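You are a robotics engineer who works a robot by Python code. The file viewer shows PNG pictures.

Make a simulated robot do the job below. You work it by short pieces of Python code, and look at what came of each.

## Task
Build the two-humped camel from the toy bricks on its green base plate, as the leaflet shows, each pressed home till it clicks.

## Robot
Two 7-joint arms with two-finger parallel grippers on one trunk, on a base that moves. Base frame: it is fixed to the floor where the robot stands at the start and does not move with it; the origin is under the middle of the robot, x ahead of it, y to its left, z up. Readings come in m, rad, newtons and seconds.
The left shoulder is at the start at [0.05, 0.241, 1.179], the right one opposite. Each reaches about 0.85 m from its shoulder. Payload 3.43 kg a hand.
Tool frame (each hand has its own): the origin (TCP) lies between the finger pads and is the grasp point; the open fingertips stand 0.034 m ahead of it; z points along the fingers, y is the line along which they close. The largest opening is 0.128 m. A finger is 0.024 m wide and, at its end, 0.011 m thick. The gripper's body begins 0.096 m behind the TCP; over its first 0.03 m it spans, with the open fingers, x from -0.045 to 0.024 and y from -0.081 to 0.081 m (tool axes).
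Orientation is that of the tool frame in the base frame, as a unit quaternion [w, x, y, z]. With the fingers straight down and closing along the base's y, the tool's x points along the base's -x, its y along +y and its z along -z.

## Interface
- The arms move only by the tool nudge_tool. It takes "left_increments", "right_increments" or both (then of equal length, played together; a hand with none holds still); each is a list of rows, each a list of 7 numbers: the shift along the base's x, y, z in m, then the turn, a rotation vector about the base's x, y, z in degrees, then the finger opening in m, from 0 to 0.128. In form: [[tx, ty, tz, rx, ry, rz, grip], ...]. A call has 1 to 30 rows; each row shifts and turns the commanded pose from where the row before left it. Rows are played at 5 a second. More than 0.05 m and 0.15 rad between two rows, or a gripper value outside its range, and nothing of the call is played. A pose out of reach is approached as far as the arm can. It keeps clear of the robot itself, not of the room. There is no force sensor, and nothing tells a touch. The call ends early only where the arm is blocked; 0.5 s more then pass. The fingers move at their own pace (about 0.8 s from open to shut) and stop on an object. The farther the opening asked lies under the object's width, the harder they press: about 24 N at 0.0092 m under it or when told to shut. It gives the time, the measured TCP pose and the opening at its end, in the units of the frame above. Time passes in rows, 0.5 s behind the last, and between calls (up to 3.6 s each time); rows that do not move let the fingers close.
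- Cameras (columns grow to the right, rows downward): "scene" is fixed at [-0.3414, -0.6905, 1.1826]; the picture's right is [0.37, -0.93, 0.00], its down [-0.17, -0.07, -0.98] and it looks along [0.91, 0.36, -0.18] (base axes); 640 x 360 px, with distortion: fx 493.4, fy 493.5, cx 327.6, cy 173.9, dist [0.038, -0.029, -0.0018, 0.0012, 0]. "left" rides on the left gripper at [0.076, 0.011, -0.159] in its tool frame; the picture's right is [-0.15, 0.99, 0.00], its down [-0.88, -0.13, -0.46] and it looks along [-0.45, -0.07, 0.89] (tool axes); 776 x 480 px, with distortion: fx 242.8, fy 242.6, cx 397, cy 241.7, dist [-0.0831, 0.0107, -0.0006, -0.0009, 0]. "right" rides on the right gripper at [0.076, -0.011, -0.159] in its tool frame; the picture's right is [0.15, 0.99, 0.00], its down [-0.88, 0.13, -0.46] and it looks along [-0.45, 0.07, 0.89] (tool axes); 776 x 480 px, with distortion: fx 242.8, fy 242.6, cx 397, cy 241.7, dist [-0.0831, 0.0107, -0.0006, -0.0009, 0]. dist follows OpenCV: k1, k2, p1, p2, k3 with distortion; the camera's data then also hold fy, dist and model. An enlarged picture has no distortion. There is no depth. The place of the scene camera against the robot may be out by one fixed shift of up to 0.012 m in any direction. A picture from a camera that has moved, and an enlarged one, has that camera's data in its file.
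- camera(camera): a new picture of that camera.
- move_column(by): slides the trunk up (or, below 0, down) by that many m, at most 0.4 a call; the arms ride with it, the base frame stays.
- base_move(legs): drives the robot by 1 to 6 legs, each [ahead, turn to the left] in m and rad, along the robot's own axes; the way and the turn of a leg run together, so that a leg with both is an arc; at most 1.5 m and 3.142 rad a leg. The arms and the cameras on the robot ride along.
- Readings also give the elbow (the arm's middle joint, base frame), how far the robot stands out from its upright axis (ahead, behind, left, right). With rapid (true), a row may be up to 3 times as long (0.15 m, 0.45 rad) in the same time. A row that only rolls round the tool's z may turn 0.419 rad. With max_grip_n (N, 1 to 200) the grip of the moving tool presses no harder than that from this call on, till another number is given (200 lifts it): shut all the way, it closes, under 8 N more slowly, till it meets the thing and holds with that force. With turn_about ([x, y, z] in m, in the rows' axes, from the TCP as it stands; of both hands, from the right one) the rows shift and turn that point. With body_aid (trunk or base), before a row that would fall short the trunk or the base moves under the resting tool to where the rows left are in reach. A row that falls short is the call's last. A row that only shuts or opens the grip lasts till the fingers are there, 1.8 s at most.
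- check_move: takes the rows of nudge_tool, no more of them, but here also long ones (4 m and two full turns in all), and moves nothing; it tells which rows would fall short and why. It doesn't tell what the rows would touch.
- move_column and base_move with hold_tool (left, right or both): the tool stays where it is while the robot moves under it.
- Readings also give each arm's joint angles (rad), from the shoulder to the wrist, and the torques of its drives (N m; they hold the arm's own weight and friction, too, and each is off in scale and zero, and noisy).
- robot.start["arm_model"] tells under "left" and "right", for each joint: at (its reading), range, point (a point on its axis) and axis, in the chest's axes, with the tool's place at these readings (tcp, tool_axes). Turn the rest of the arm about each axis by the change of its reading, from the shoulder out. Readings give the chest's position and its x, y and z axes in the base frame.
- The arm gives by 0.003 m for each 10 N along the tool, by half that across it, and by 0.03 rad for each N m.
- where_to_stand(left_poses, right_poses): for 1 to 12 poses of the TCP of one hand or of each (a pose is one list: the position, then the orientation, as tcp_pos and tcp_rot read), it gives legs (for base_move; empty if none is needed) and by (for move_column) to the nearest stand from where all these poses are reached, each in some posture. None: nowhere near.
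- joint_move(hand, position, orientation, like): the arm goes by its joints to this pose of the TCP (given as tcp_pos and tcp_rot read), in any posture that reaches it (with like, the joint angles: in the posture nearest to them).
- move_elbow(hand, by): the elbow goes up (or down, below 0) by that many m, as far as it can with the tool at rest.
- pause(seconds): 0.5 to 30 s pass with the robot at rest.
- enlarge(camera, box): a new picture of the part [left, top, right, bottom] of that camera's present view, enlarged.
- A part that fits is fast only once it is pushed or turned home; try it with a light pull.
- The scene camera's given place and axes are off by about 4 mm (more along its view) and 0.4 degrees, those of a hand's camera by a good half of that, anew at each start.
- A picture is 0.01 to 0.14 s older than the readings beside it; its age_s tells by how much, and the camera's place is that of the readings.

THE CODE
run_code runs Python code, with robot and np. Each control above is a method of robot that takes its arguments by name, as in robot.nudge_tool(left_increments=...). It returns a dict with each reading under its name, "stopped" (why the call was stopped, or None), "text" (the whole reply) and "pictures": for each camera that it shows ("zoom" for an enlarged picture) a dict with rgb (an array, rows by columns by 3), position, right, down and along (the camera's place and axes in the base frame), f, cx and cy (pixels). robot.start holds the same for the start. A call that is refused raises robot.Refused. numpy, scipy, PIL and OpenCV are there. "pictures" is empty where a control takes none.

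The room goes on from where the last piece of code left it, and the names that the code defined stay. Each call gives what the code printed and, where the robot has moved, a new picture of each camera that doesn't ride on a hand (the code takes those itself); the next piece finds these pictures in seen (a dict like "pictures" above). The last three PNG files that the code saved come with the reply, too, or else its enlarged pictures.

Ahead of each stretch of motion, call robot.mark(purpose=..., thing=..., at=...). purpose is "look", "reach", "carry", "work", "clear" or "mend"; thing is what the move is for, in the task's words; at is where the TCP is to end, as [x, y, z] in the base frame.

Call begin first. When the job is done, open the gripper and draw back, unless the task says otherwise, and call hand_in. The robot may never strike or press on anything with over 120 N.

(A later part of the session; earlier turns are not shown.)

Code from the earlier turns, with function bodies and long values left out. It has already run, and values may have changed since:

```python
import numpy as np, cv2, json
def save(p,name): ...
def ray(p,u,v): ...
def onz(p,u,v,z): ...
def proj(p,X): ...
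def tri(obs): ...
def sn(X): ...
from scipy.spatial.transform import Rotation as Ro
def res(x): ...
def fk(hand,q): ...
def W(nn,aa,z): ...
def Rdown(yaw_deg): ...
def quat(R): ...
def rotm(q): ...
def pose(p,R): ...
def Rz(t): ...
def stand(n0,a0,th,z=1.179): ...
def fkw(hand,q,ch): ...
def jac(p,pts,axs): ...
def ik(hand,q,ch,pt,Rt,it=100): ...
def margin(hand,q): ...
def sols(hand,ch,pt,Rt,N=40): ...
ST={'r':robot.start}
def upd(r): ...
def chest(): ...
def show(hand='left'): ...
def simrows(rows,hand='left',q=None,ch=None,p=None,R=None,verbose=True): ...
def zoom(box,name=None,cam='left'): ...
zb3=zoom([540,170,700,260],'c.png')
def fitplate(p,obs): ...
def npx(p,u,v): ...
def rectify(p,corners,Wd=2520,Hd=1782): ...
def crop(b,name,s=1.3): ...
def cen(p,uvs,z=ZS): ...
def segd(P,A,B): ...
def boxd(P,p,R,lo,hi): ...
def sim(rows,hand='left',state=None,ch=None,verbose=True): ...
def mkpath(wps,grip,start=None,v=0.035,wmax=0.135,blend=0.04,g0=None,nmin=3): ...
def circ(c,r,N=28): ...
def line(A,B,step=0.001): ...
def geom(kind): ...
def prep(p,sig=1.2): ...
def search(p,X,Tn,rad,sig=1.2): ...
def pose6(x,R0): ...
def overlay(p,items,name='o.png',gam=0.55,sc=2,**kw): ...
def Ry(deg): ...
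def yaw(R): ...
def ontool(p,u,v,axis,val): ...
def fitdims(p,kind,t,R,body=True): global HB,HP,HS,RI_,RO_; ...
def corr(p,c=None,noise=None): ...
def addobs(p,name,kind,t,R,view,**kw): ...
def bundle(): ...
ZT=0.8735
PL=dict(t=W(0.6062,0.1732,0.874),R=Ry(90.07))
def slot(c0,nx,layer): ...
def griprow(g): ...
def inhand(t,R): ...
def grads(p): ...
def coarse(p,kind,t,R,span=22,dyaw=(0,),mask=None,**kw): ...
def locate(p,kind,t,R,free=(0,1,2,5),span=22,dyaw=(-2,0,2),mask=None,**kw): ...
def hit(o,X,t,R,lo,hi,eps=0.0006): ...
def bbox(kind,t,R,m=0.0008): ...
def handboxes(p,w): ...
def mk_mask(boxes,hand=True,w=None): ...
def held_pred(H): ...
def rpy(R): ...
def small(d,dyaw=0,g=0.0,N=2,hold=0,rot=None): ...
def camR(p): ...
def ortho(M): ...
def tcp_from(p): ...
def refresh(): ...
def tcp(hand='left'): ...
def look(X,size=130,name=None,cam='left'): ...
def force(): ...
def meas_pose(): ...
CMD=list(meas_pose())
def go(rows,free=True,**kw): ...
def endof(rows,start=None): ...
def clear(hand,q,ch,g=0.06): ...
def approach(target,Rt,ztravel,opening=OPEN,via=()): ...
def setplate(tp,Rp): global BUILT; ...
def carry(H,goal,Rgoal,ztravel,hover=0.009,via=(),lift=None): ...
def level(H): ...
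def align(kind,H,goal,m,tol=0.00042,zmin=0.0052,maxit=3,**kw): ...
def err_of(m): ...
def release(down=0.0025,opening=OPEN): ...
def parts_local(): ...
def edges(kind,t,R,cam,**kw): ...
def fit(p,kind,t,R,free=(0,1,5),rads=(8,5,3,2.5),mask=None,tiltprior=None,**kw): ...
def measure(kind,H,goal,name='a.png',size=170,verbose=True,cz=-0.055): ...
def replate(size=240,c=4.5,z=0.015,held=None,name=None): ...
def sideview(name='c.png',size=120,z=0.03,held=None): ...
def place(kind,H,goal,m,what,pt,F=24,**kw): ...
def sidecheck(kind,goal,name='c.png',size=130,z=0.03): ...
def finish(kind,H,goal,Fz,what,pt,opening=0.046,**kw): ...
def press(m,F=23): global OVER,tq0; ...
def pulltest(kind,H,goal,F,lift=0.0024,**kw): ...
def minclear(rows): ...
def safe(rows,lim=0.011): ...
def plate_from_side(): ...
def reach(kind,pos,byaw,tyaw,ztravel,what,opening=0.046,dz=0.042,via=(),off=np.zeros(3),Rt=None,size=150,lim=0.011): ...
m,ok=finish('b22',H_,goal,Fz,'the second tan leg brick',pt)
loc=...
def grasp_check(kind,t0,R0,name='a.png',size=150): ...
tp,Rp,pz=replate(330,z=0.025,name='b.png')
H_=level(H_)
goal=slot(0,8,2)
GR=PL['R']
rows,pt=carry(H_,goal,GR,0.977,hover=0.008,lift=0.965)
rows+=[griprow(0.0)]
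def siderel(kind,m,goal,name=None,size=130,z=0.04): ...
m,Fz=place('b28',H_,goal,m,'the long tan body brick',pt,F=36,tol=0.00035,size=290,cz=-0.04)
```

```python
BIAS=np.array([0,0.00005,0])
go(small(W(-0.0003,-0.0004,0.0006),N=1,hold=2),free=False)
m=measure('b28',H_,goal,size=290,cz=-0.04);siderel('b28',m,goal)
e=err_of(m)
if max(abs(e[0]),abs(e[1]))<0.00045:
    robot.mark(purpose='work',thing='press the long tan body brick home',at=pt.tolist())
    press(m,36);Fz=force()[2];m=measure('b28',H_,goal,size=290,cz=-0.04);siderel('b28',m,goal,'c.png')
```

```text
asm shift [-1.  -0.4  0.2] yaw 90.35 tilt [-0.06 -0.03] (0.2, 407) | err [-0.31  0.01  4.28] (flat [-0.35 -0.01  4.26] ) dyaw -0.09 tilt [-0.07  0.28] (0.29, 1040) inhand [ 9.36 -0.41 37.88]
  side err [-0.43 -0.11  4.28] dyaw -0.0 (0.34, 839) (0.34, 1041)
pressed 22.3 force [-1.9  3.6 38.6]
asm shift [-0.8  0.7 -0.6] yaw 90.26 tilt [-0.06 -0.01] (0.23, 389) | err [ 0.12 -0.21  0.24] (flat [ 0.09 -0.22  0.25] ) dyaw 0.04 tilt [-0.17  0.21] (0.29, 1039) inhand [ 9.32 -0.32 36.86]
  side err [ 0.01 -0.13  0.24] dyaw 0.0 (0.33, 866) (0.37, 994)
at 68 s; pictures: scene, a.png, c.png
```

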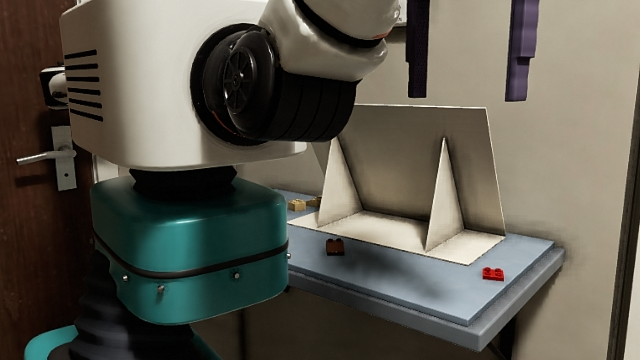

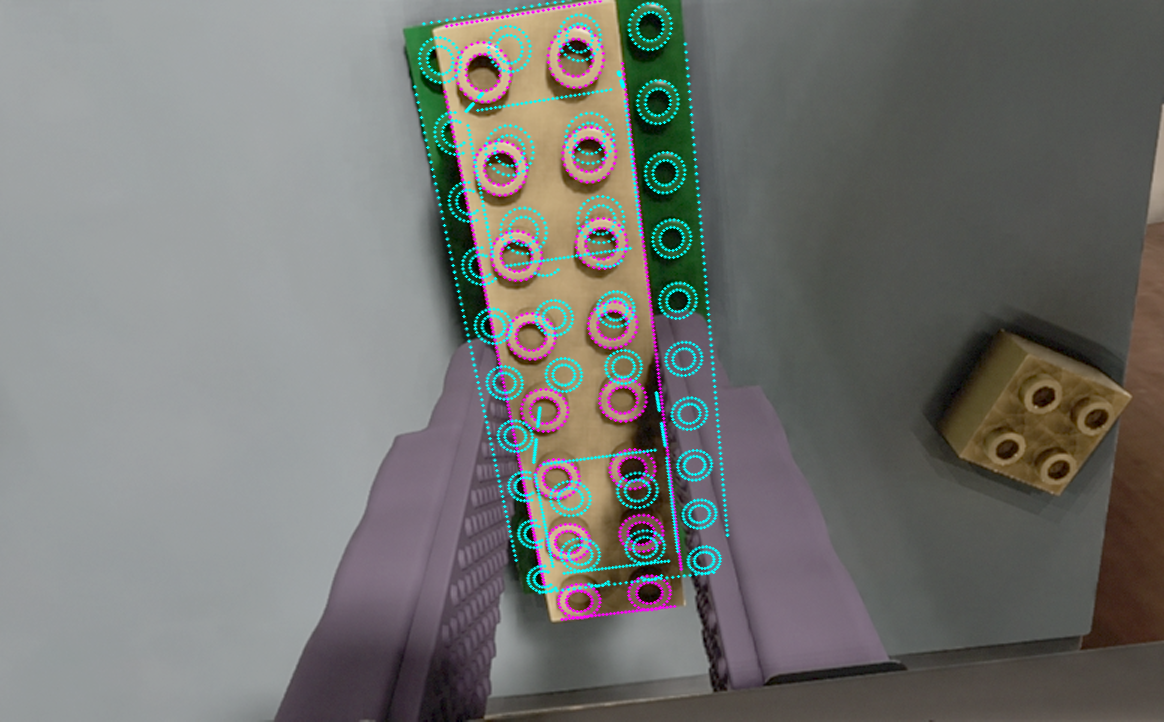

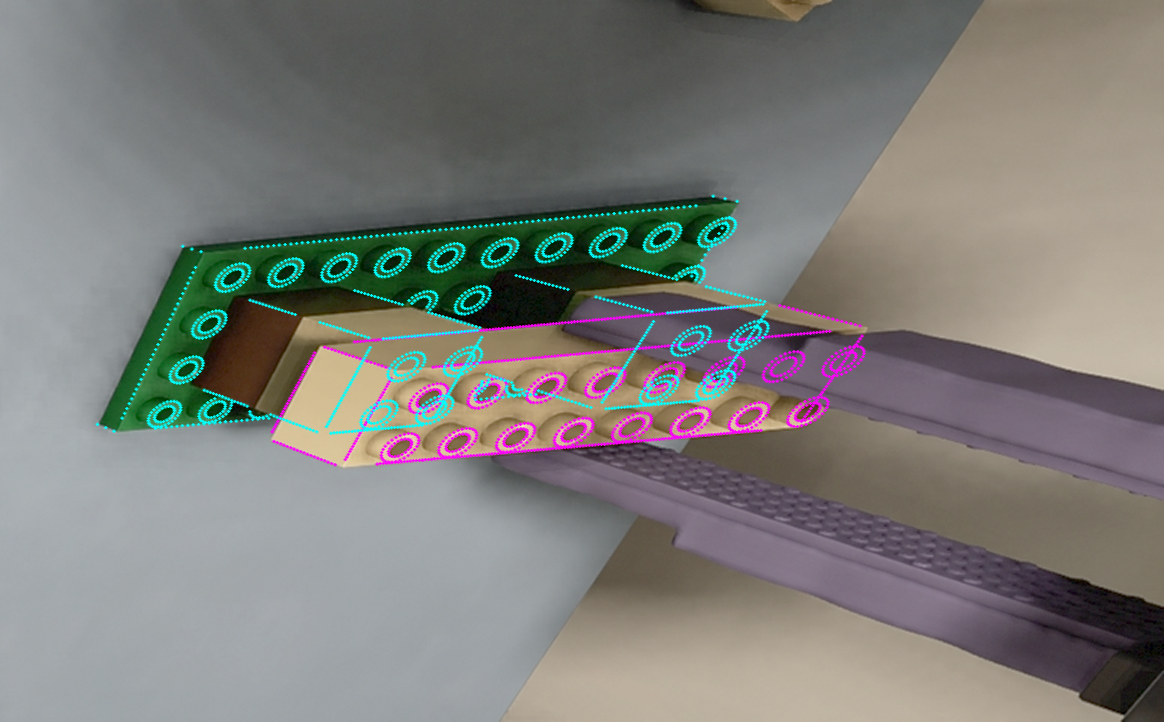

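```python
OVER=0.017
m,ok=finish('b28',H_,goal,Fz,'the long tan body brick',pt,size=290,cz=-0.04)
setplate((m['tp']+PL['t'])/2,Ry(yaw(m['Rp'])))
def Rtilt(yaw_deg,tilt): return Rdown(yaw_deg)@Ro.from_rotvec([0,np.radians(tilt),0]).as_matrix()
pz=look(W(0.617,-0.494,0.88),100,None,'right');t,R,e=locate(pz,'p22',W(0.6163,-0.4948,0.872),Ry(-67.5),span=25,dyaw=(-2,0,2));print('red right cam',sn(t),yaw(R),e)
t,R,e=locate(corr(zb3),'p22',W(0.619,-0.492,ZT),Ry(-67.5),span=25,dyaw=(-2,0,2),free=(0,1,5));print('red left cam',sn(t),yaw(R),e)
RED=W(0.618,-0.493,ZT)
for tl in (5,7,9):
    Rt=Rtilt(-67.5,tl);tg=RED-Rt[:,2]*0.034+[0,0,0.03]
    p,R=CMD
    rows=mkpath([(np.r_[p[:2],0.995],R),(W(0.565,0.06,0.995),Rtilt(-88,2)),(W(0.555,-0.1,0.965),Rtilt(-85,tl)),(W(0.565,-0.36,0.945),Rtilt(-78,tl)),(W(0.585,-0.45,0.94),Rtilt(-72,tl)),(tg,Rt)],0.05,start=(p,R))
    print(tl,sn(Rt[:,2]));st=sim(rows);r2=rows+small([0,0,-0.028],N=2,g=0.05);sim(r2);print(robot.check_move(left_increments=r2)['text'])
```

```text
pull 19.4 force [0.  0.7 0.2]
asm shift [-3.8 -0.1  2.6] yaw 90.38 tilt [-0.02  0.02] (0.24, 399) | err [ 0.51 -0.14  0.4 ] (flat [ 0.49 -0.13  0.39] ) dyaw 0.03 tilt [0.19 0.4 ] (0.28, 1041) inhand [ 9.27 -0.4  36.71]
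red right cam [ 0.6208 -0.4952  0.8699] -67.96003403691063 (0.23, 360)
red left cam [ 0.6193 -0.4967  0.8735] -68.22024955035404 (0.33, 341)
5 [ 0.0334 -0.0805 -0.9962]
sim 22 rows q [ 1.63 -0.3  -1.68  0.93 -1.48  1.42  0.29] elbow [ 0.558 -0.177  1.192] margins [1.11 0.1  0.87 0.1  1.32 0.25 2.03] err 0.0 {'upper': 0.03, 'fore': 0.028, 'wrist': 0.026, 'body': 0.028, 'cam': 0.056, 'fing': 0.032, 'wall': 0.186, 'side': 0.035}
sim 24 rows q [ 1.58 -0.31 -1.72  0.92 -1.5   1.37  0.29] elbow [ 0.558 -0.178  1.177] margins [1.11 0.09 0.85 0.1  1.32 0.25 2.03] err 0.0 {'upper': 0.03, 'fore': 0.021, 'wrist': 0.026, 'body': 0.028, 'cam': 0.056, 'fing': 0.032, 'wall': 0.186, 'side': 0.035}
every row is in reach
7 [ 0.0466 -0.1126 -0.9925]
sim 22 rows q [ 1.63 -0.26 -1.68  1.   -1.5   1.38  0.33] elbow [ 0.565 -0.167  1.192] margins [1.11 0.14 0.87 0.1  1.32 0.25 2.03] err 0.0 {'upper': 0.029, 'fore': 0.029, 'wrist': 0.027, 'body': 0.027, 'cam': 0.056, 'fing': 0.032, 'wall': 0.188, 'side': 0.035}
sim 24 rows q [ 1.58 -0.27 -1.72  0.99 -1.52  1.34  0.33] elbow [ 0.564 -0.168  1.178] margins [1.11 0.13 0.85 0.1  1.32 0.25 2.03] err 0.0 {'upper': 0.029, 'fore': 0.023, 'wrist': 0.027, 'body': 0.027, 'cam': 0.056, 'fing': 0.032, 'wall': 0.188, 'side': 0.035}
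every row is in reach
9 [ 0.0599 -0.1445 -0.9877]
sim 22 rows q [ 1.63 -0.23 -1.68  1.07 -1.52  1.34  0.37] elbow [ 0.571 -0.157  1.193] margins [1.11 0.17 0.86 0.09 1.31 0.25 2.03] err 0.0 {'upper': 0.028, 'fore': 0.031, 'wrist': 0.028, 'body': 0.027, 'cam': 0.056, 'fing': 0.032, 'wall': 0.19, 'side': 0.035}
sim 24 rows q [ 1.58 -0.23 -1.72  1.06 -1.55  1.3   0.37] elbow [ 0.57  -0.158  1.178] margins [1.11 0.17 0.85 0.09 1.31 0.25 2.03] err 0.0 {'upper': 0.028, 'fore': 0.025, 'wrist': 0.028, 'body': 0.027, 'cam': 0.056, 'fing': 0.032, 'wall': 0.19, 'side': 0.035}
every row is in reach
at 70 s; pictures: scene, a.png
```

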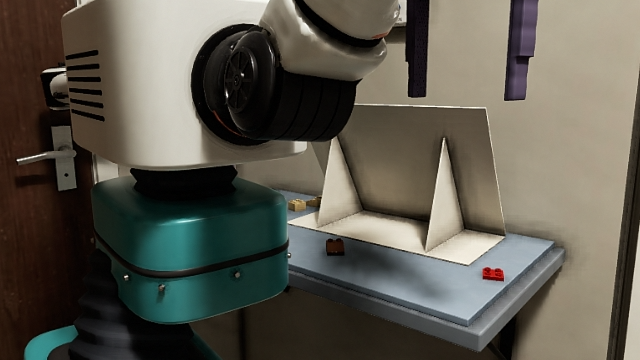

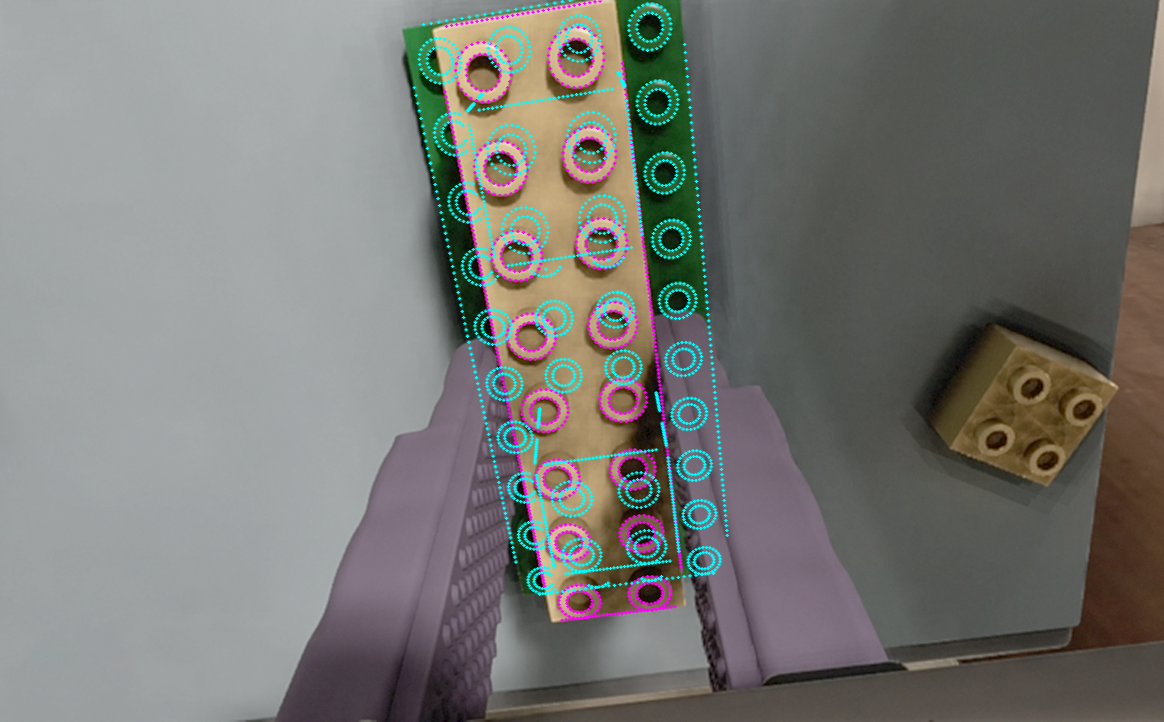

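```python
RED=W(0.619,-0.495,ZT);tl=5
Rt=Rtilt(-68,tl);tg=RED-Rt[:,2]*0.034+[0,0,0.022]
p,R=CMD
rows=mkpath([(np.r_[p[:2],0.995],R),(W(0.563,0.06,0.993),Rtilt(-88,2)),(W(0.553,-0.1,0.963),Rtilt(-85,tl)),(W(0.562,-0.36,0.947),Rtilt(-78,tl)),(W(0.585,-0.455,0.942),Rtilt(-72,tl)),(tg,Rt)],0.05,start=(p,R))
safe(rows)
robot.mark(purpose='reach',thing='red 2x2 plate (saddle)',at=(tg-[0,0,0.021]).tolist())
go(rows);show()
gc=corr(look(RED+[0,0,0.008],130));t,R,e=locate(gc,'p22',RED,Ry(112),span=35,mask=mk_mask([]));print(sn(t),yaw(R),e,inhand(t,R)[0]*1e3)
overlay(gc,[('p22',t,R)],'b.png',sc=1.5);save(ST['full'],'l.png')
zz=look(RED+[0,0,0.02],110,'c.png','scene')
```

```text
sim 23 rows q [ 1.61 -0.31 -1.69  0.91 -1.48  1.4   0.28] elbow [ 0.556 -0.179  1.187] margins [1.11 0.09 0.86 0.09 1.32 0.25 2.03] err 0.0 {'upper': 0.03, 'fore': 0.025, 'wrist': 0.026, 'body': 0.031, 'cam': 0.056, 'fing': 0.035, 'wall': 0.185, 'side': 0.035}
  off cmd mm [-1.6  0.3  1.3] deg [0.31 0.07 0.05]
t 75.1 stopped None tcp(n,a,z) [ 0.6165 -0.4926  0.9312] x [ 0.3735 -0.9239  0.0828] z [ 0.0323 -0.0763 -0.9966] w 0.0496 elbow [ 0.558  -0.1799  1.1925] q [1.623, -0.312, -1.716, 0.915, -1.457, 1.396, 0.279]
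[ 0.6201 -0.4962  0.8745] 112.29548403045956 (0.4, 356) [-0.0188 -1.9276 56.9871]
at 75 s; pictures: scene, b.png, l.png, c.png
```

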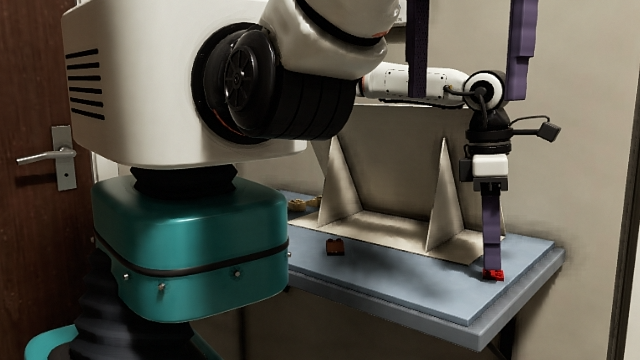

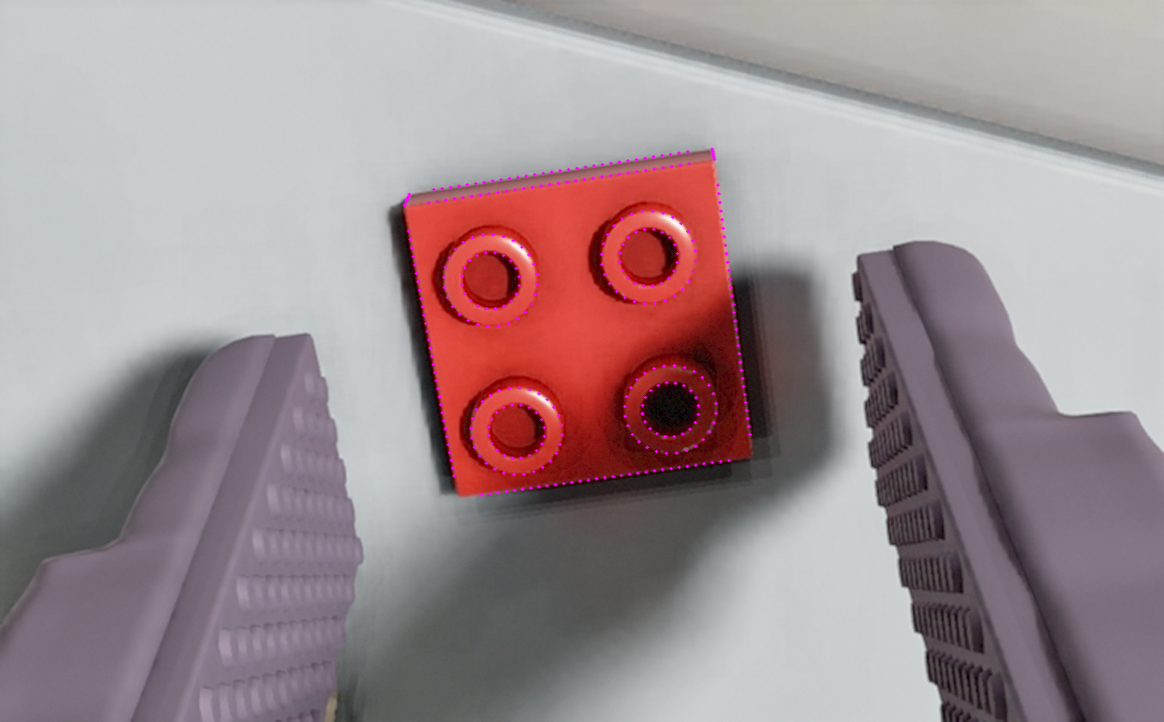

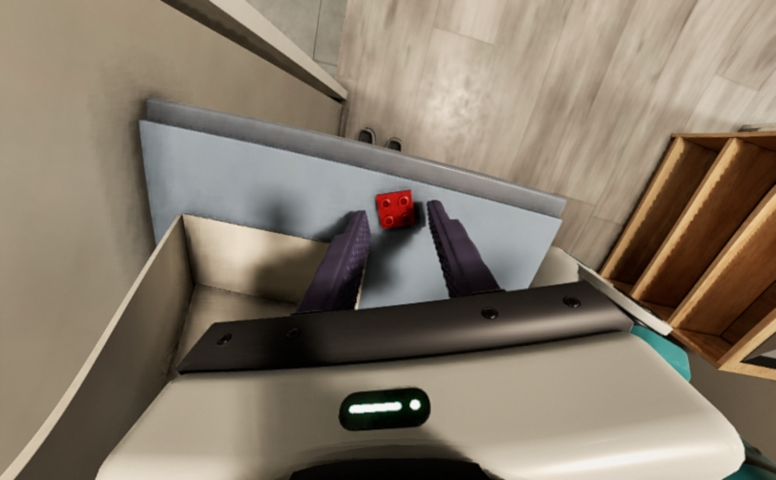

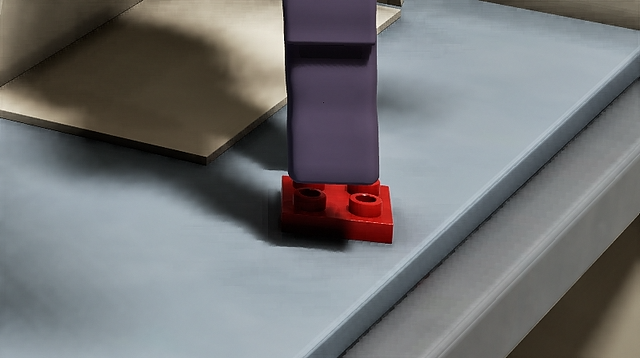

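```python
loc=(t,R);ih=inhand(t,R)[0]
d=tcp()[1]@(ih-np.array([0,-0.00035,0.0357]));print(sn(d))
tq0=np.array(ST['r']['left_joint torques'])
rows=[[*(d*w_).tolist(),0,0,0.3*w_,0.044] for w_ in (0.5,0.35,0.15)]+[griprow(0.044)]
go(rows);show();print(force())
gc=corr(look(RED+[0,0,0.008],130));t,R,e=locate(gc,'p22',*loc,span=25,mask=mk_mask([]));print(sn(t),yaw(R),e,inhand(t,R)[0]*1e3);loc=(t,R)
overlay(gc,[('p22',t,R)],'b.png',sc=1)
zz=look(RED+[0,0,0.01],106,'c.png','scene')
```

```text
[ 0.0021 -0.001  -0.0212]
  off cmd mm [-1.4  0.7 10.6] deg [ 0.1  -0.06 -0.26]
t 76.0 stopped None tcp(n,a,z) [ 0.6174 -0.4924  0.9195] x [ 0.3732 -0.9238  0.085 ] z [ 0.0349 -0.0775 -0.9964] w 0.0438 elbow [ 0.5596 -0.1791  1.1862] q [1.6, -0.316, -1.73, 0.902, -1.47, 1.377, 0.274]
[ 0.6 -0.4 -2.4]
[ 0.6195 -0.4952  0.875 ] 112.35706820740306 (0.45, 353) [-0.4242 -0.7466 44.6164]
at 76 s; pictures: scene, b.png, c.png
```

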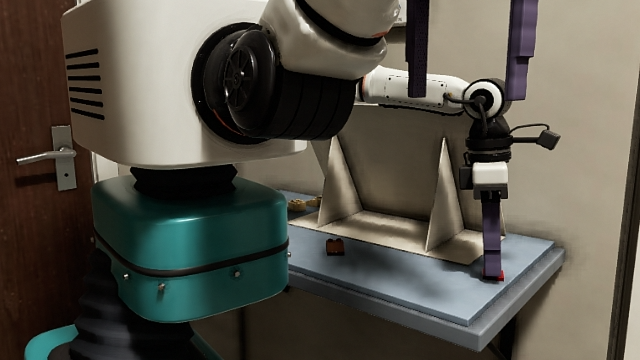

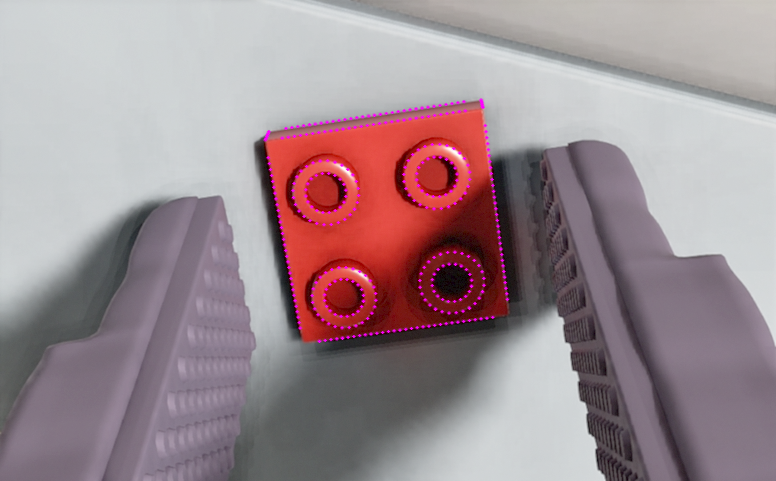

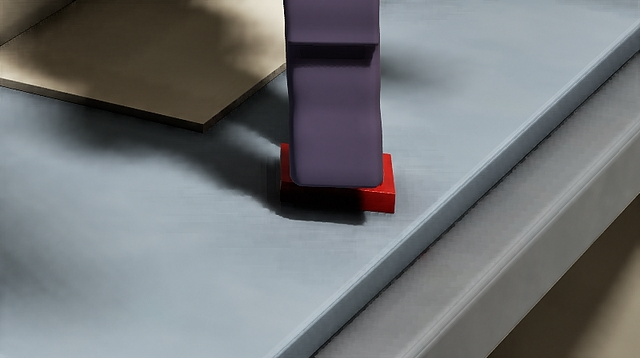

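```python
print(ST['r']['text']);print(tq0)
refresh();print(sn(tcp()[0]),sn(CMD[0]))
gc=corr(look(RED+[0,0,0.008],130));t,R,e=locate(gc,'p22',*loc,span=25,mask=mk_mask([]));print(sn(t),yaw(R),e,inhand(t,R)[0]*1e3)
save(robot.camera(camera='right')['pictures']['right'],'r.png')
zoom([340,50,580,200],'c.png','scene')
print(robot.check_move(left_increments=small([0,0,-0.009],N=2,g=0.044))['text'])
```

```text
time_s: 76.0
left_tcp_pos: [0.449, -0.6512, 0.9187]
left_tcp_rot: [0.028, 0.738, -0.674, 0.031]
left_width: 0.0438
left_joint angles: [1.6, -0.316, -1.73, 0.902, -1.47, 1.377, 0.274]
left_joint torques: [16.25, 1.15, 4.63, -1.04, -0.05, -0.13, 0.05]
left_elbow: [0.4834, -0.3341, 1.1862]
left hand out of reach, approached as far as the arm can: row 2 (row 2: the arm would meet the robot's body; short by 0.008 m and 0.0 rad)
right_tcp_pos: [0.2567, -0.6153, 1.196]
right_tcp_rot: [0.001, 0.269, 0.963, 0.001]
right_width: 0.1281
right_joint angles: [-0.115, 2.349, 0.77, 2.054, -0.63, 1.607, -2.271]
right_joint torques: [5.21, 4.24, 3.48, -4.74, 0.04, 0.02, -0.01]
right_elbow: [-0.0303, -0.7003, 1.4053]
left joints allow a turn about the tool's z of: [3.142, -0.175]
trunk travel left (down, up): [-0.352, 0.049]
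robot x, y, heading: [0.1273, -0.2648, -0.54]
stands out: [0.536, 0.28, 0.305, 0.525]
chest position: [0.1266, -0.2676, 1.1782]
chest axes: [[0.8563, -0.5165, 0.0], [0.5165, 0.8563, 0.0], [0.0, 0.0, 1.0]]
[15.21  1.53  4.42 -1.24 -0.18 -0.16  0.08]
[ 0.6174 -0.4924  0.9195] [ 0.6191 -0.493   0.9117]
[ 0.6195 -0.4952  0.875 ] 112.36512011489882 (0.45, 351) [-0.4269 -0.7463 44.6276]
every row is in reach
at 76 s; pictures: scene, r.png, c.png
```

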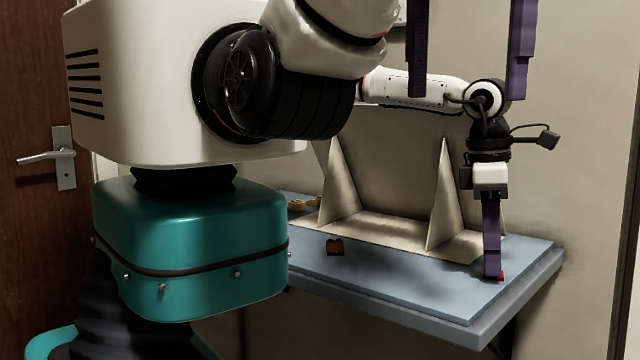

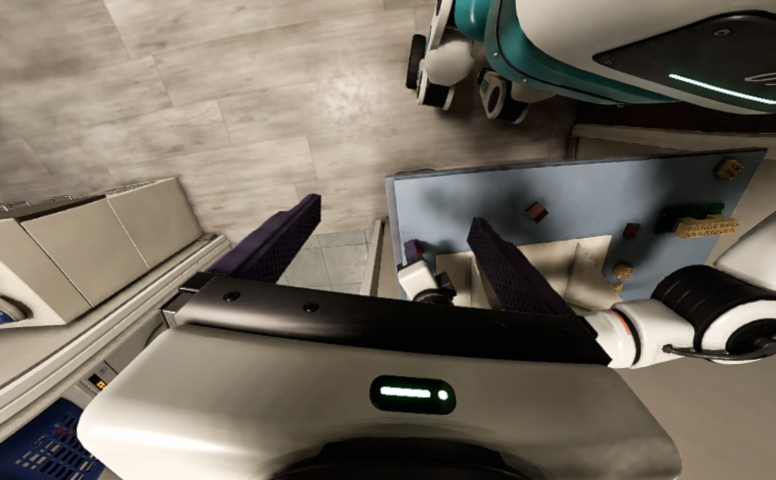

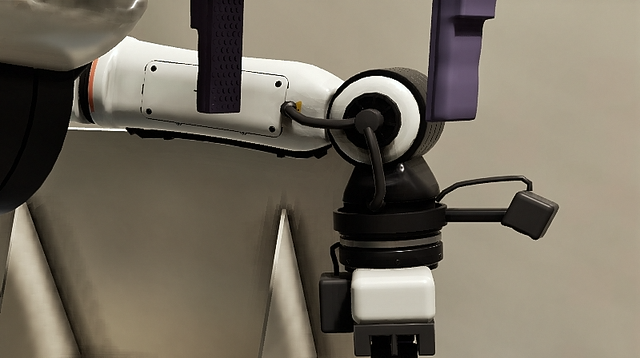

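```python
def go(rows,free=True,**kw):
    r=upd(robot.nudge_tool(left_increments=rows,**kw))
    for w_ in rows:
        CMD[0]=CMD[0]+np.array(w_[:3]);CMD[1]=Ro.from_rotvec(np.radians(w_[3:6])).as_matrix()@CMD[1]
    refresh();p,R=meas_pose()
    odd=[l for l in r['text'].split('\n') if 'reach' in l or 'short' in l or 'block' in l]
    if r['stopped'] or odd: print('STOPPED',r['stopped'],odd);CMD[0],CMD[1]=p,R;ST['odd']=True
    elif free:
        d=p-CMD[0];dr=Ro.from_matrix(R@CMD[1].T).as_rotvec()
        print('  off cmd mm',(sn(d)*1e3).round(1),'deg',np.degrees(sn(dr)).round(2))
        CMD[0]=CMD[0]+0.3*d;CMD[1]=Ro.from_rotvec(0.3*dr).as_matrix()@CMD[1]
    return r
CMD[0],CMD[1]=meas_pose()
Rn=Rtilt(-67.7,6.5);tip=CMD[0]+CMD[1][:,2]*0.034
rows=mkpath([(tip-Rn[:,2]*0.034+W(0.0003,0,-0.003),Rn)],0.044,start=tuple(CMD),nmin=2)
print(robot.check_move(left_increments=rows+small([0,0,-0.007],N=2,g=0.044))['text'])
go(rows);show();print(force())
gc=corr(look(RED+[0,0,0.008],130));t,R,e=locate(gc,'p22',*loc,span=25,mask=mk_mask([]));print(sn(t),yaw(R),e,inhand(t,R)[0]*1e3);loc=(t,R)
zz=look(RED+[0,0,0.01],106,'c.png','scene')
```

```text
every row is in reach
  off cmd mm [-1.4 -0.4 -0.8] deg [-0.2  -0.13  0.07]
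t 76.9 stopped None tcp(n,a,z) [ 0.6161 -0.4919  0.9151] x [ 0.3783 -0.9182  0.1172] z [ 0.0446 -0.1084 -0.9931] w 0.0438 elbow [ 0.5619 -0.1707  1.185 ] q [1.599, -0.281, -1.735, 0.97, -1.489, 1.335, 0.316]
[ 0.6  0.5 -2.2]
[ 0.6188 -0.4953  0.8741] 112.33097936760346 (0.44, 355) [-0.6703 -1.2762 41.1934]
at 77 s; pictures: scene, c.png
```

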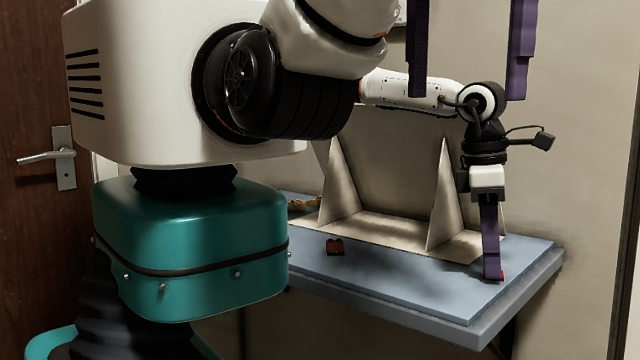

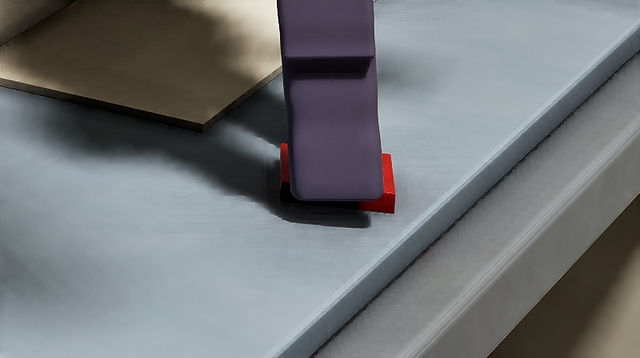

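```python
ih=inhand(*loc)[0];d=tcp()[1]@(ih-np.array([-0.001,-0.00035,0.0357]));print(sn(d))
go([[*(d*w_).tolist(),0,0,0,0.044] for w_ in (0.65,0.35)]+[griprow(0.044)]);print(force())
gc=corr(look(RED+[0,0,0.008],130));t,R,e=locate(gc,'p22',*loc,span=25,mask=mk_mask([]));ih=inhand(t,R)[0];print(sn(t),yaw(R),e,ih*1e3);loc=(t,R)
zz=look(RED+[0,0,0.01],106,'c.png','scene')
if ih[2]<0.0366:
    go([griprow(0.0)],free=False);print(force())
    H_=grasp_check('p22',*loc,'a.png',size=130)
    zz=look(RED+[0,0,0.01],106,'b.png','scene')
```

```text
[ 0.0012 -0.0005 -0.0054]
  off cmd mm [ 0.4  0.1 -1. ] deg [-0.13 -0.16 -0.  ]
[ 0.8  1.2 -0.4]
[ 0.6204 -0.4953  0.8738] 112.35730322503562 (0.42, 357) [-0.592   0.5661 36.5064]
[ 1.   0.7 -1.3]
width 0.0304 brick [ 0.6213 -0.4947  0.8738] 112.7 [-0.67 -1.07] (0.31, 320) in hand [-0.81 -0.56 36.44]
at 79 s; pictures: scene, c.png, a.png, b.png
```

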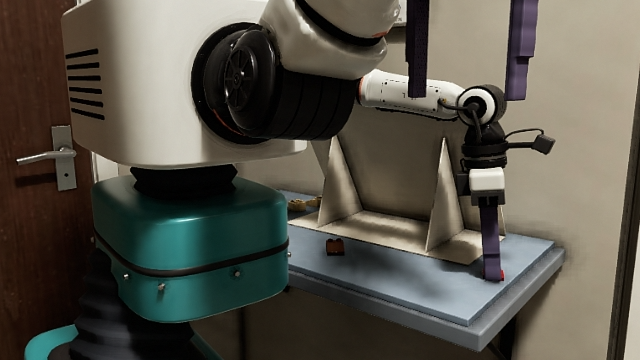

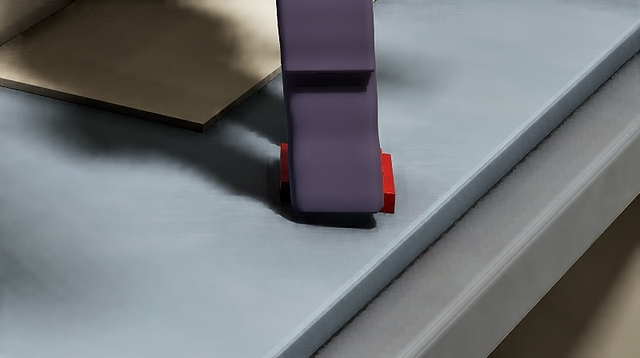

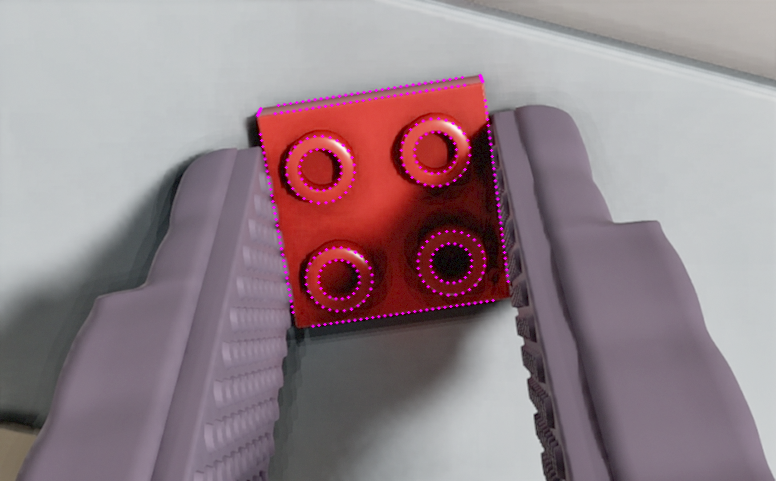

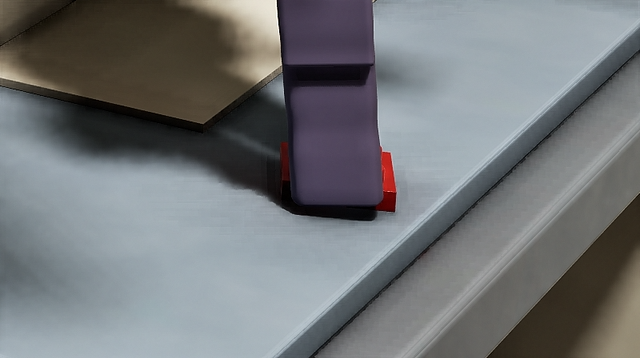

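```python
tp,Rp,e=plate_from_side();print('plate from side',sn(tp),yaw(Rp),e,'PL',sn(PL['t']))
setplate(W(sn(tp)[0]+0.0003,sn(tp)[1]-0.0002,0.874),Ry(yaw(Rp)+0.1))
H_=level(H_);goal=slot(2,2,3);GR=PL['R'];tl=6.5
via=[(W(0.583,-0.455,0.943),Rtilt(-72,tl)),(W(0.562,-0.36,0.949),Rtilt(-78,tl)),(W(0.555,-0.1,0.968),Rtilt(-85,tl)),(W(0.563,0.03,0.995),Rtilt(-88,tl))]
rows,pt=carry(H_,goal,GR,0.998,hover=0.008,via=via,lift=0.93);rows+=[griprow(0.0)];safe(rows)
robot.mark(purpose='carry',thing='red 2x2 plate (saddle) onto the body',at=pt.tolist())
go(rows);show()
m=measure('p22',H_,goal,size=200,cz=-0.055);siderel('p22',m,goal,'c.png',z=0.045)
```

```text
plate from side [0.6027 0.1715 0.8703] 90.27402314340517 (0.34, 2108) PL [0.6007 0.1705 0.874 ]
sim 25 rows q [ 1.9   1.78 -1.72  2.08 -1.44  1.69 -1.  ] elbow [0.342 0.31  1.161] margins [1.05 0.12 0.83 0.09 1.36 0.27 2.01] err 0.0 {'upper': 0.036, 'fore': 0.022, 'wrist': 0.024, 'body': 0.03, 'cam': 0.053, 'fing': 0.058, 'wall': 0.184, 'side': 0.035}
  off cmd mm [-0.3  1.1  0.3] deg [-0.17  0.07 -0.13]
t 83.9 stopped None tcp(n,a,z) [0.6022 0.1438 0.9829] x [-0.0027 -0.993   0.1181] z [-0.0004 -0.1181 -0.993 ] w 0.0304 elbow [0.3425 0.3092 1.163 ] q [1.871, 1.772, -1.698, 2.075, -1.44, 1.682, -1.002]
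asm shift [-1.5  0.6  0.6] yaw 90.4 tilt [-0.03 -0.11] (0.3, 1000) | err [1.1  0.54 8.13] (flat [1.1  0.51 8.09] ) dyaw -0.15 tilt [-0.63 -0.75] (0.29, 320) inhand [-0.86 -0.53 36.42]
  side err [1.61 1.66 8.13] dyaw -0.45 (0.63, 257) (0.38, 1563)
at 84 s; pictures: scene, a.png, c.png
```

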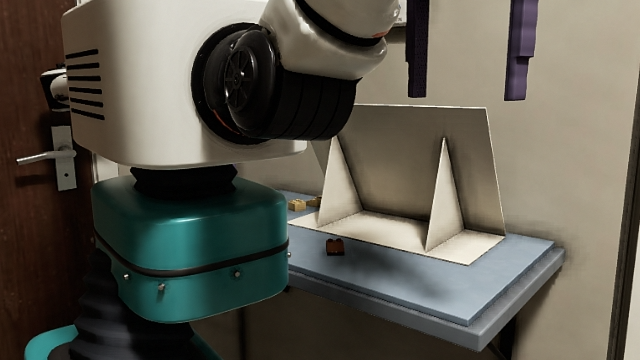

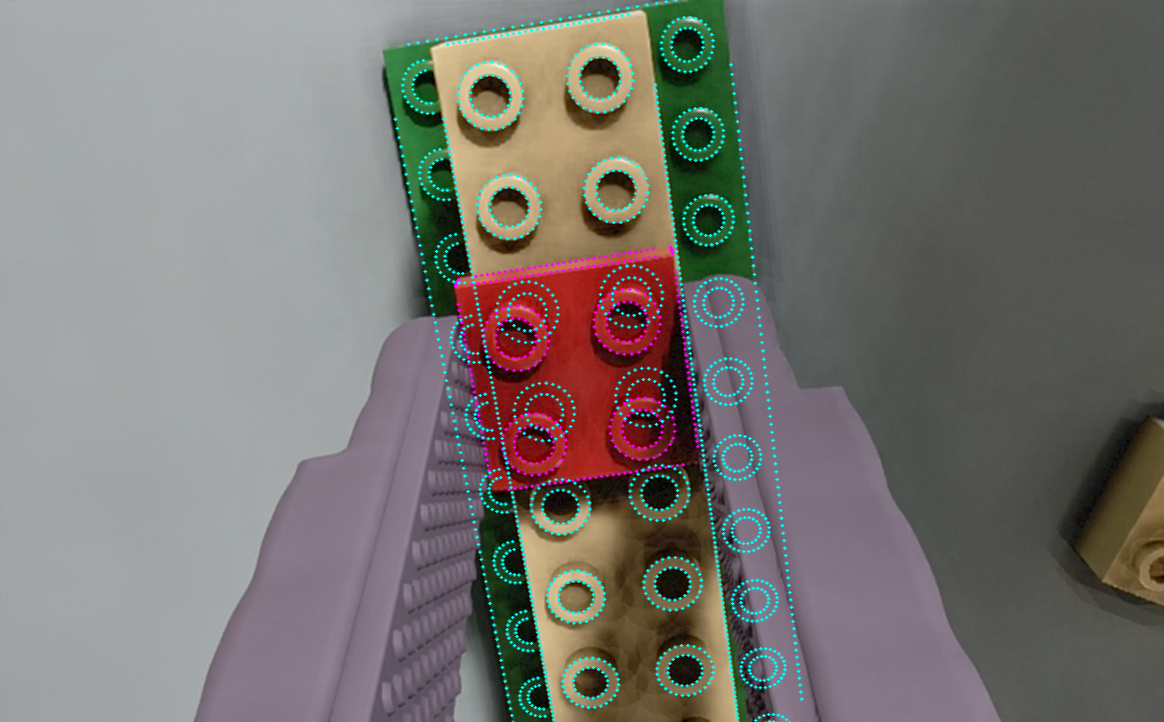

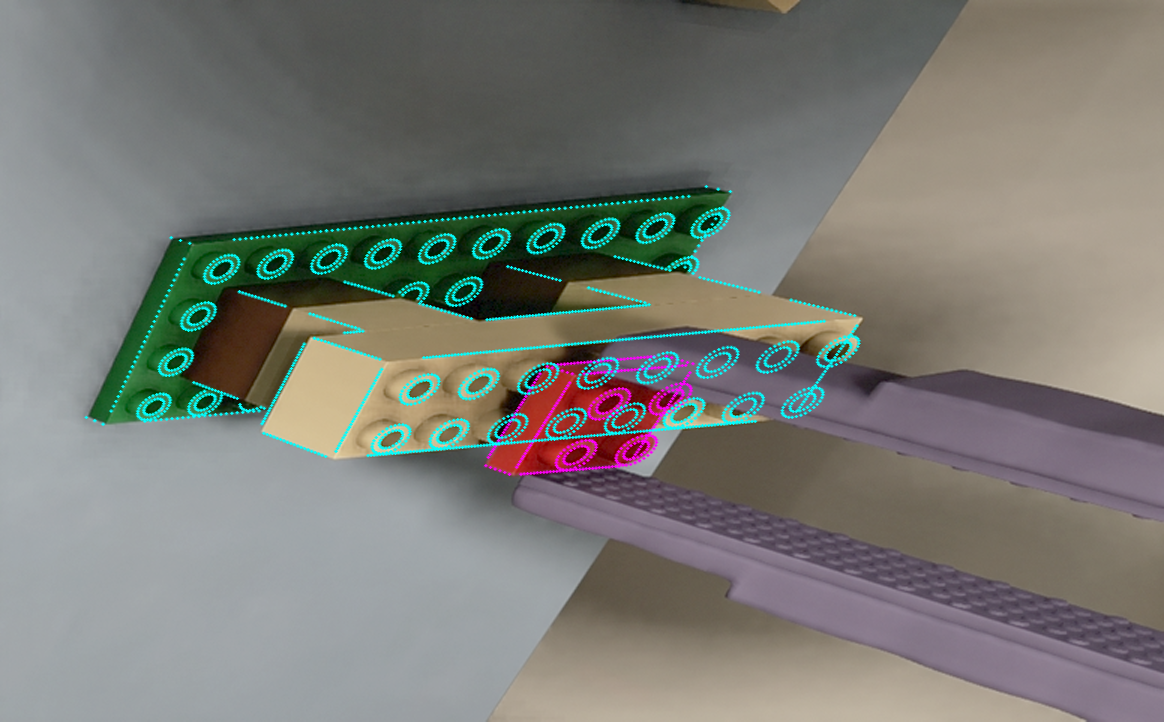

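```python
_measure=measure
def measure(kind,H,goal,name='a.png',size=200,cz=-0.055,side=True):
    m=_measure(kind,H,goal,name=name,size=size,cz=cz,verbose=False)
    e0=m['err6'].copy();txt=''
    if side:
      try:
        pz=look(PL['t']+[0,0,0.5*(goal[2]-ZT)+0.015],135 if goal[2]<0.95 else 160,None,'right');pz['tcp']=tcp()
        mk=mk_mask([bbox(kind,m['t6'],m['R6'],m=0.002)])
        t0,R0=coarse(pz,'asm',PL['t'],PL['R'],36,(0,),mk)
        tp,Rp,ep=fit(pz,'asm',t0,R0,free=(0,1,2,5),rads=(6,4,3,2.5),mask=mk)
        g=tp+Rp@(PL['R'].T@(goal-PL['t']));Rg=Rz(np.radians(m['dyaw']))@Rp@PL['R'].T@GR
        sh=g+e0-m['t6'];pz2=dict(pz);pz2['tcp']=(tcp()[0]+sh,tcp()[1])
        mk2=mk_mask([bbox(kk,tp+Rp@t2,Rp@R2,m=0.0) for kk,t2,R2 in parts_local() if t2[2]>goal[2]-PL['t'][2]-0.001])
        t,R=coarse(pz2,kind,g+e0,Rg,9,(0,),mk2)
        t,R,e=fit(pz2,kind,t,R,free=(0,1),rads=(3,2.5,2.5),mask=mk2)
        eR=t-g;hh=np.array([0,0,geom(kind)[1][:,2].max()])
        rl=m['t6']+hh-m['pic']['position'];rl/=np.linalg.norm(rl);rr=t+hh-pz['position'];rr/=np.linalg.norm(rr)
        Wl=(np.eye(3)-np.outer(rl,rl))/0.1**2+np.outer(rl,rl)/0.8**2;Wr=(np.eye(3)-np.outer(rr,rr))/0.2**2
        m['err6']=np.linalg.solve(Wl+Wr,Wl@e0+Wr@eR);txt='side %s %s'%((sn(eR)*1e3).round(2),e)
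        if name: overlay(pz,[(kind,t,R),('asm',tp,Rp)],'c.png',sc=1.5)
      except Exception as ex: txt='side failed '+str(ex)
    print('asm',(sn(m['tp']-PL['t'])*1e3).round(1),round(yaw(m['Rp']),2),'| left',(sn(e0)*1e3).round(2),txt,'=> ERR',(sn(m['err6'])*1e3).round(2),'dyaw',round(m['dyaw'],2),'tilt',rpy(m['R6']),'inhand',(inhand(m['t6'],m['R6'])[0]*1e3).round(2))
    return m
def align(kind,H,goal,m,tol=0.00045,zmin=0.0056,maxit=4,**kw):
    for it in range(maxit):
        e=err_of(m)
        if max(abs(e[0]),abs(e[1]))<tol and abs(m['dyaw'])<0.6 and e[2]<0.007: return m,True
        dz=-np.clip(e[2]-zmin,-0.0008,0.003 if it==0 else 0.0015)
        dy=-m['dyaw'] if abs(m['dyaw'])>0.25 else 0
        k_=1.0 if it==0 else 0.8
        print(' correct',(-k_*e[:2]*1e3).round(2),round(dz*1e3,1),round(dy,2))
        go(small(W(-k_*e[0],-k_*e[1],dz),dy,N=1,hold=2),free=False)
        m=measure(kind,H,goal,**kw)
    e=err_of(m);return m,max(abs(e[0]),abs(e[1]))<tol*1.2
BIAS=np.array([0,0.00008,0])
m=measure('p22',H_,goal)
m,Fz=place('p22',H_,goal,m,'the red saddle plate',pt,F=22)
```

```text
asm [-1.5  0.6  0.6] 90.4 | left [1.1  0.54 8.12] side [1.6  1.8  8.12] (0.63, 247) => ERR [1.05 0.33 8.95] dyaw -0.15 tilt [-0.62 -0.76] inhand [-0.86 -0.53 36.43]
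 correct [-1.05 -0.25] -3.0 0
asm [-1.8  0.6 -1.6] 90.36 | left [ 0.55 -0.14  4.72] side [0.98 0.81 4.72] (0.63, 247) => ERR [ 0.52 -0.31  5.36] dyaw -0.17 tilt [-0.25 -0.78] inhand [-0.83 -0.47 36.34]
 correct [-0.42  0.31] 0.2 0
asm [-2.2 -0.4 -0.1] 90.36 | left [0.17 0.41 4.36] side [0.63 1.54 4.36] (0.74, 243) => ERR [0.13 0.23 5.1 ] dyaw -0.21 tilt [-0.23 -0.7 ] inhand [-0.82 -0.46 36.33]
aligned True
pressed 16.1 force [-0.5  3.3 22.3]
asm [-2.4  0.3  0. ] 90.44 | left [ 0.14  0.31 -0.59] side [ 0.34  0.64 -0.59] (0.4, 243) => ERR [ 0.14  0.25 -0.35] dyaw -0.19 tilt [-0.64 -0.76] inhand [-0.76 -0.48 36.15]
at 87 s; pictures: scene, a.png, c.png
```

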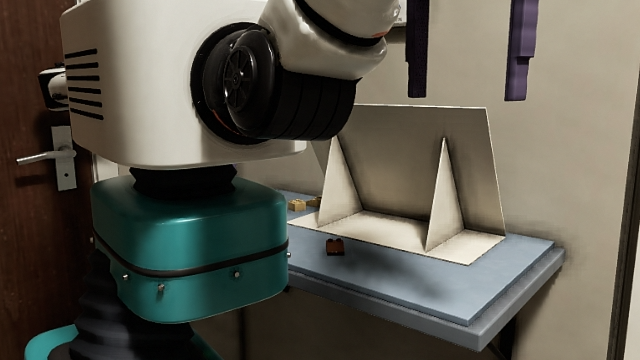

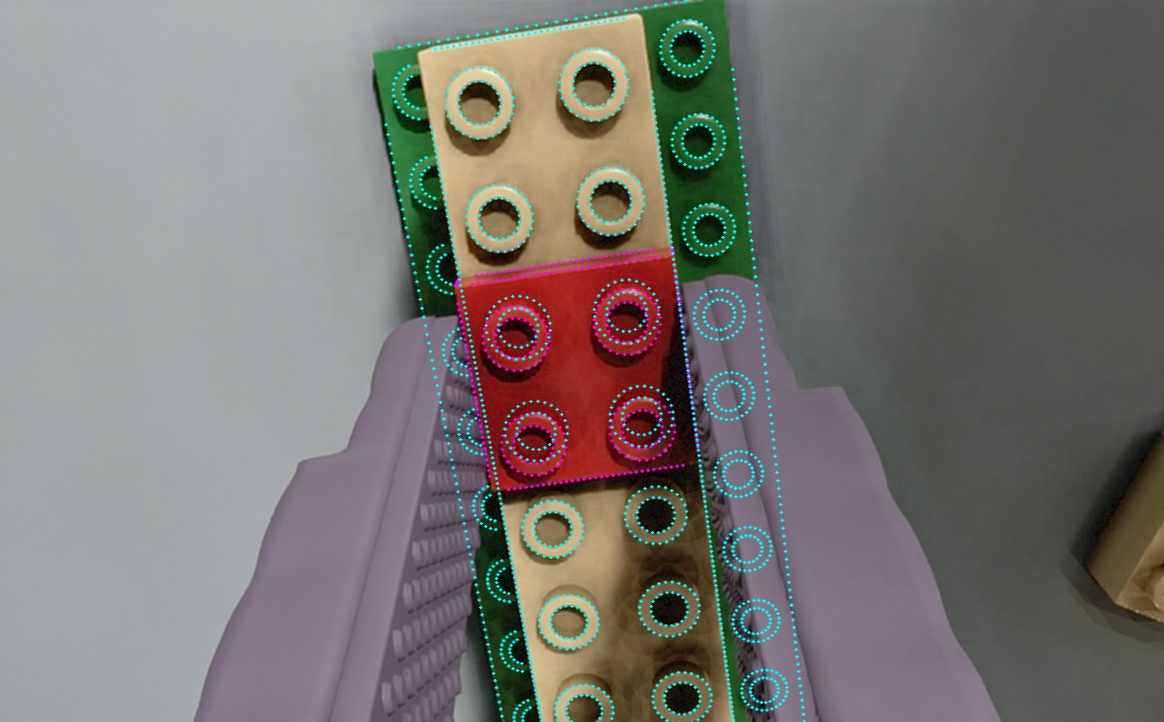

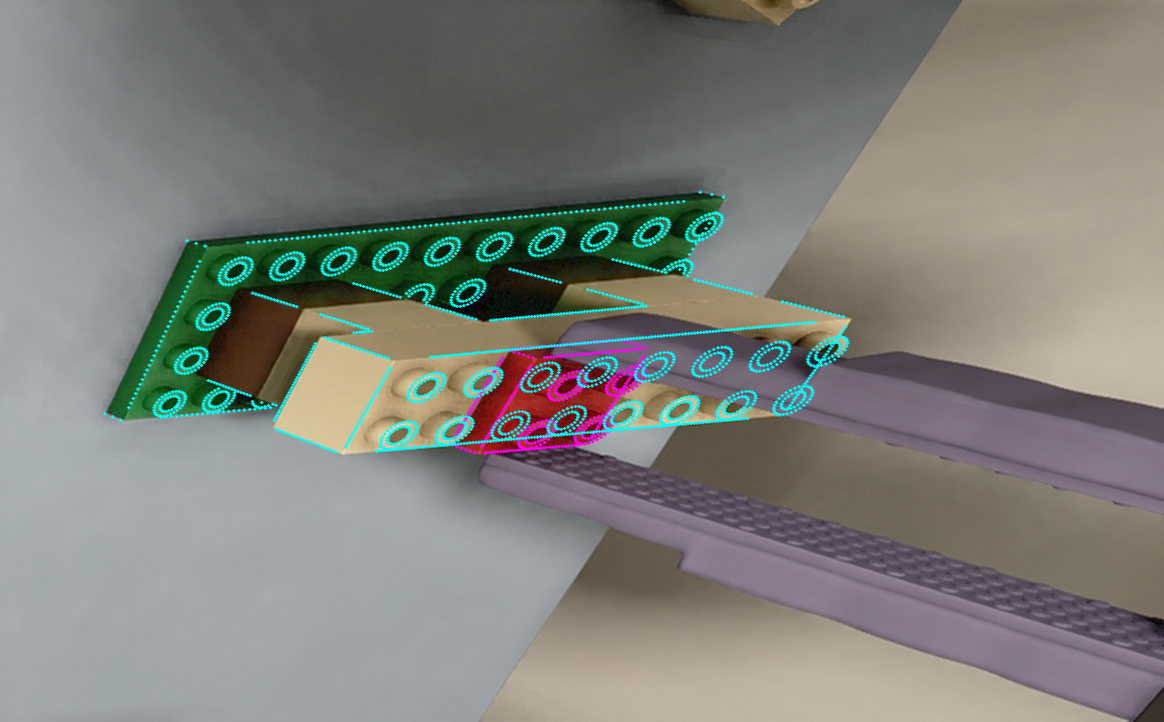

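```python
m,ok=finish('p22',H_,goal,Fz,'the red saddle plate',pt)
if ok:
    S1=W(0.6165,0.0201,ZT)
    loc=reach('s22',S1,81.6,-98.4,0.995,'first brown slope (hump)',dz=0.039,via=[(W(0.598,0.055,0.995),Rdown(-95))])
```

```text
pull 13.4 force [ 0.3 -0.  -1.6]
asm [-1.4  0.7  0.3] 90.44 | left [ 0.15 -0.06  4.  ] side [-2.08 -4.95  4.  ] (0.84, 242) => ERR [0.28 0.78 0.69] dyaw -0.37 tilt [ 0.11 -0.66] inhand [-0.8  -0.43 36.13]
sim 10 rows q [ 1.68  1.37 -1.8   2.2  -1.62  1.46 -0.64] elbow [0.457 0.273 1.184] margins [1.1  0.79 0.77 0.29 1.24 0.28 2.01] err 0.0 {'upper': 0.269, 'fore': 0.017, 'wrist': 0.021, 'body': 0.014, 'cam': 0.039, 'fing': 0.057, 'wall': 0.181, 'side': 0.034}
  off cmd mm [ 0.6 -0.5 -0.6] deg [-0.21 -0.06  0.16]
t 91.2 stopped None tcp(n,a,z) [0.617  0.0192 0.912 ] x [-0.1428 -0.9897  0.0047] z [-0.0011 -0.0046 -1.    ] w 0.0459 elbow [0.4589 0.2728 1.1866] q [1.712, 1.367, -1.85, 2.192, -1.628, 1.435, -0.641]
[0.6168 0.0194 0.8732] 82.05595674202075 (0.55, 279) [-0.3432  0.1753 38.8472]
at 91 s; pictures: scene, c.png, b.png, l.png
```

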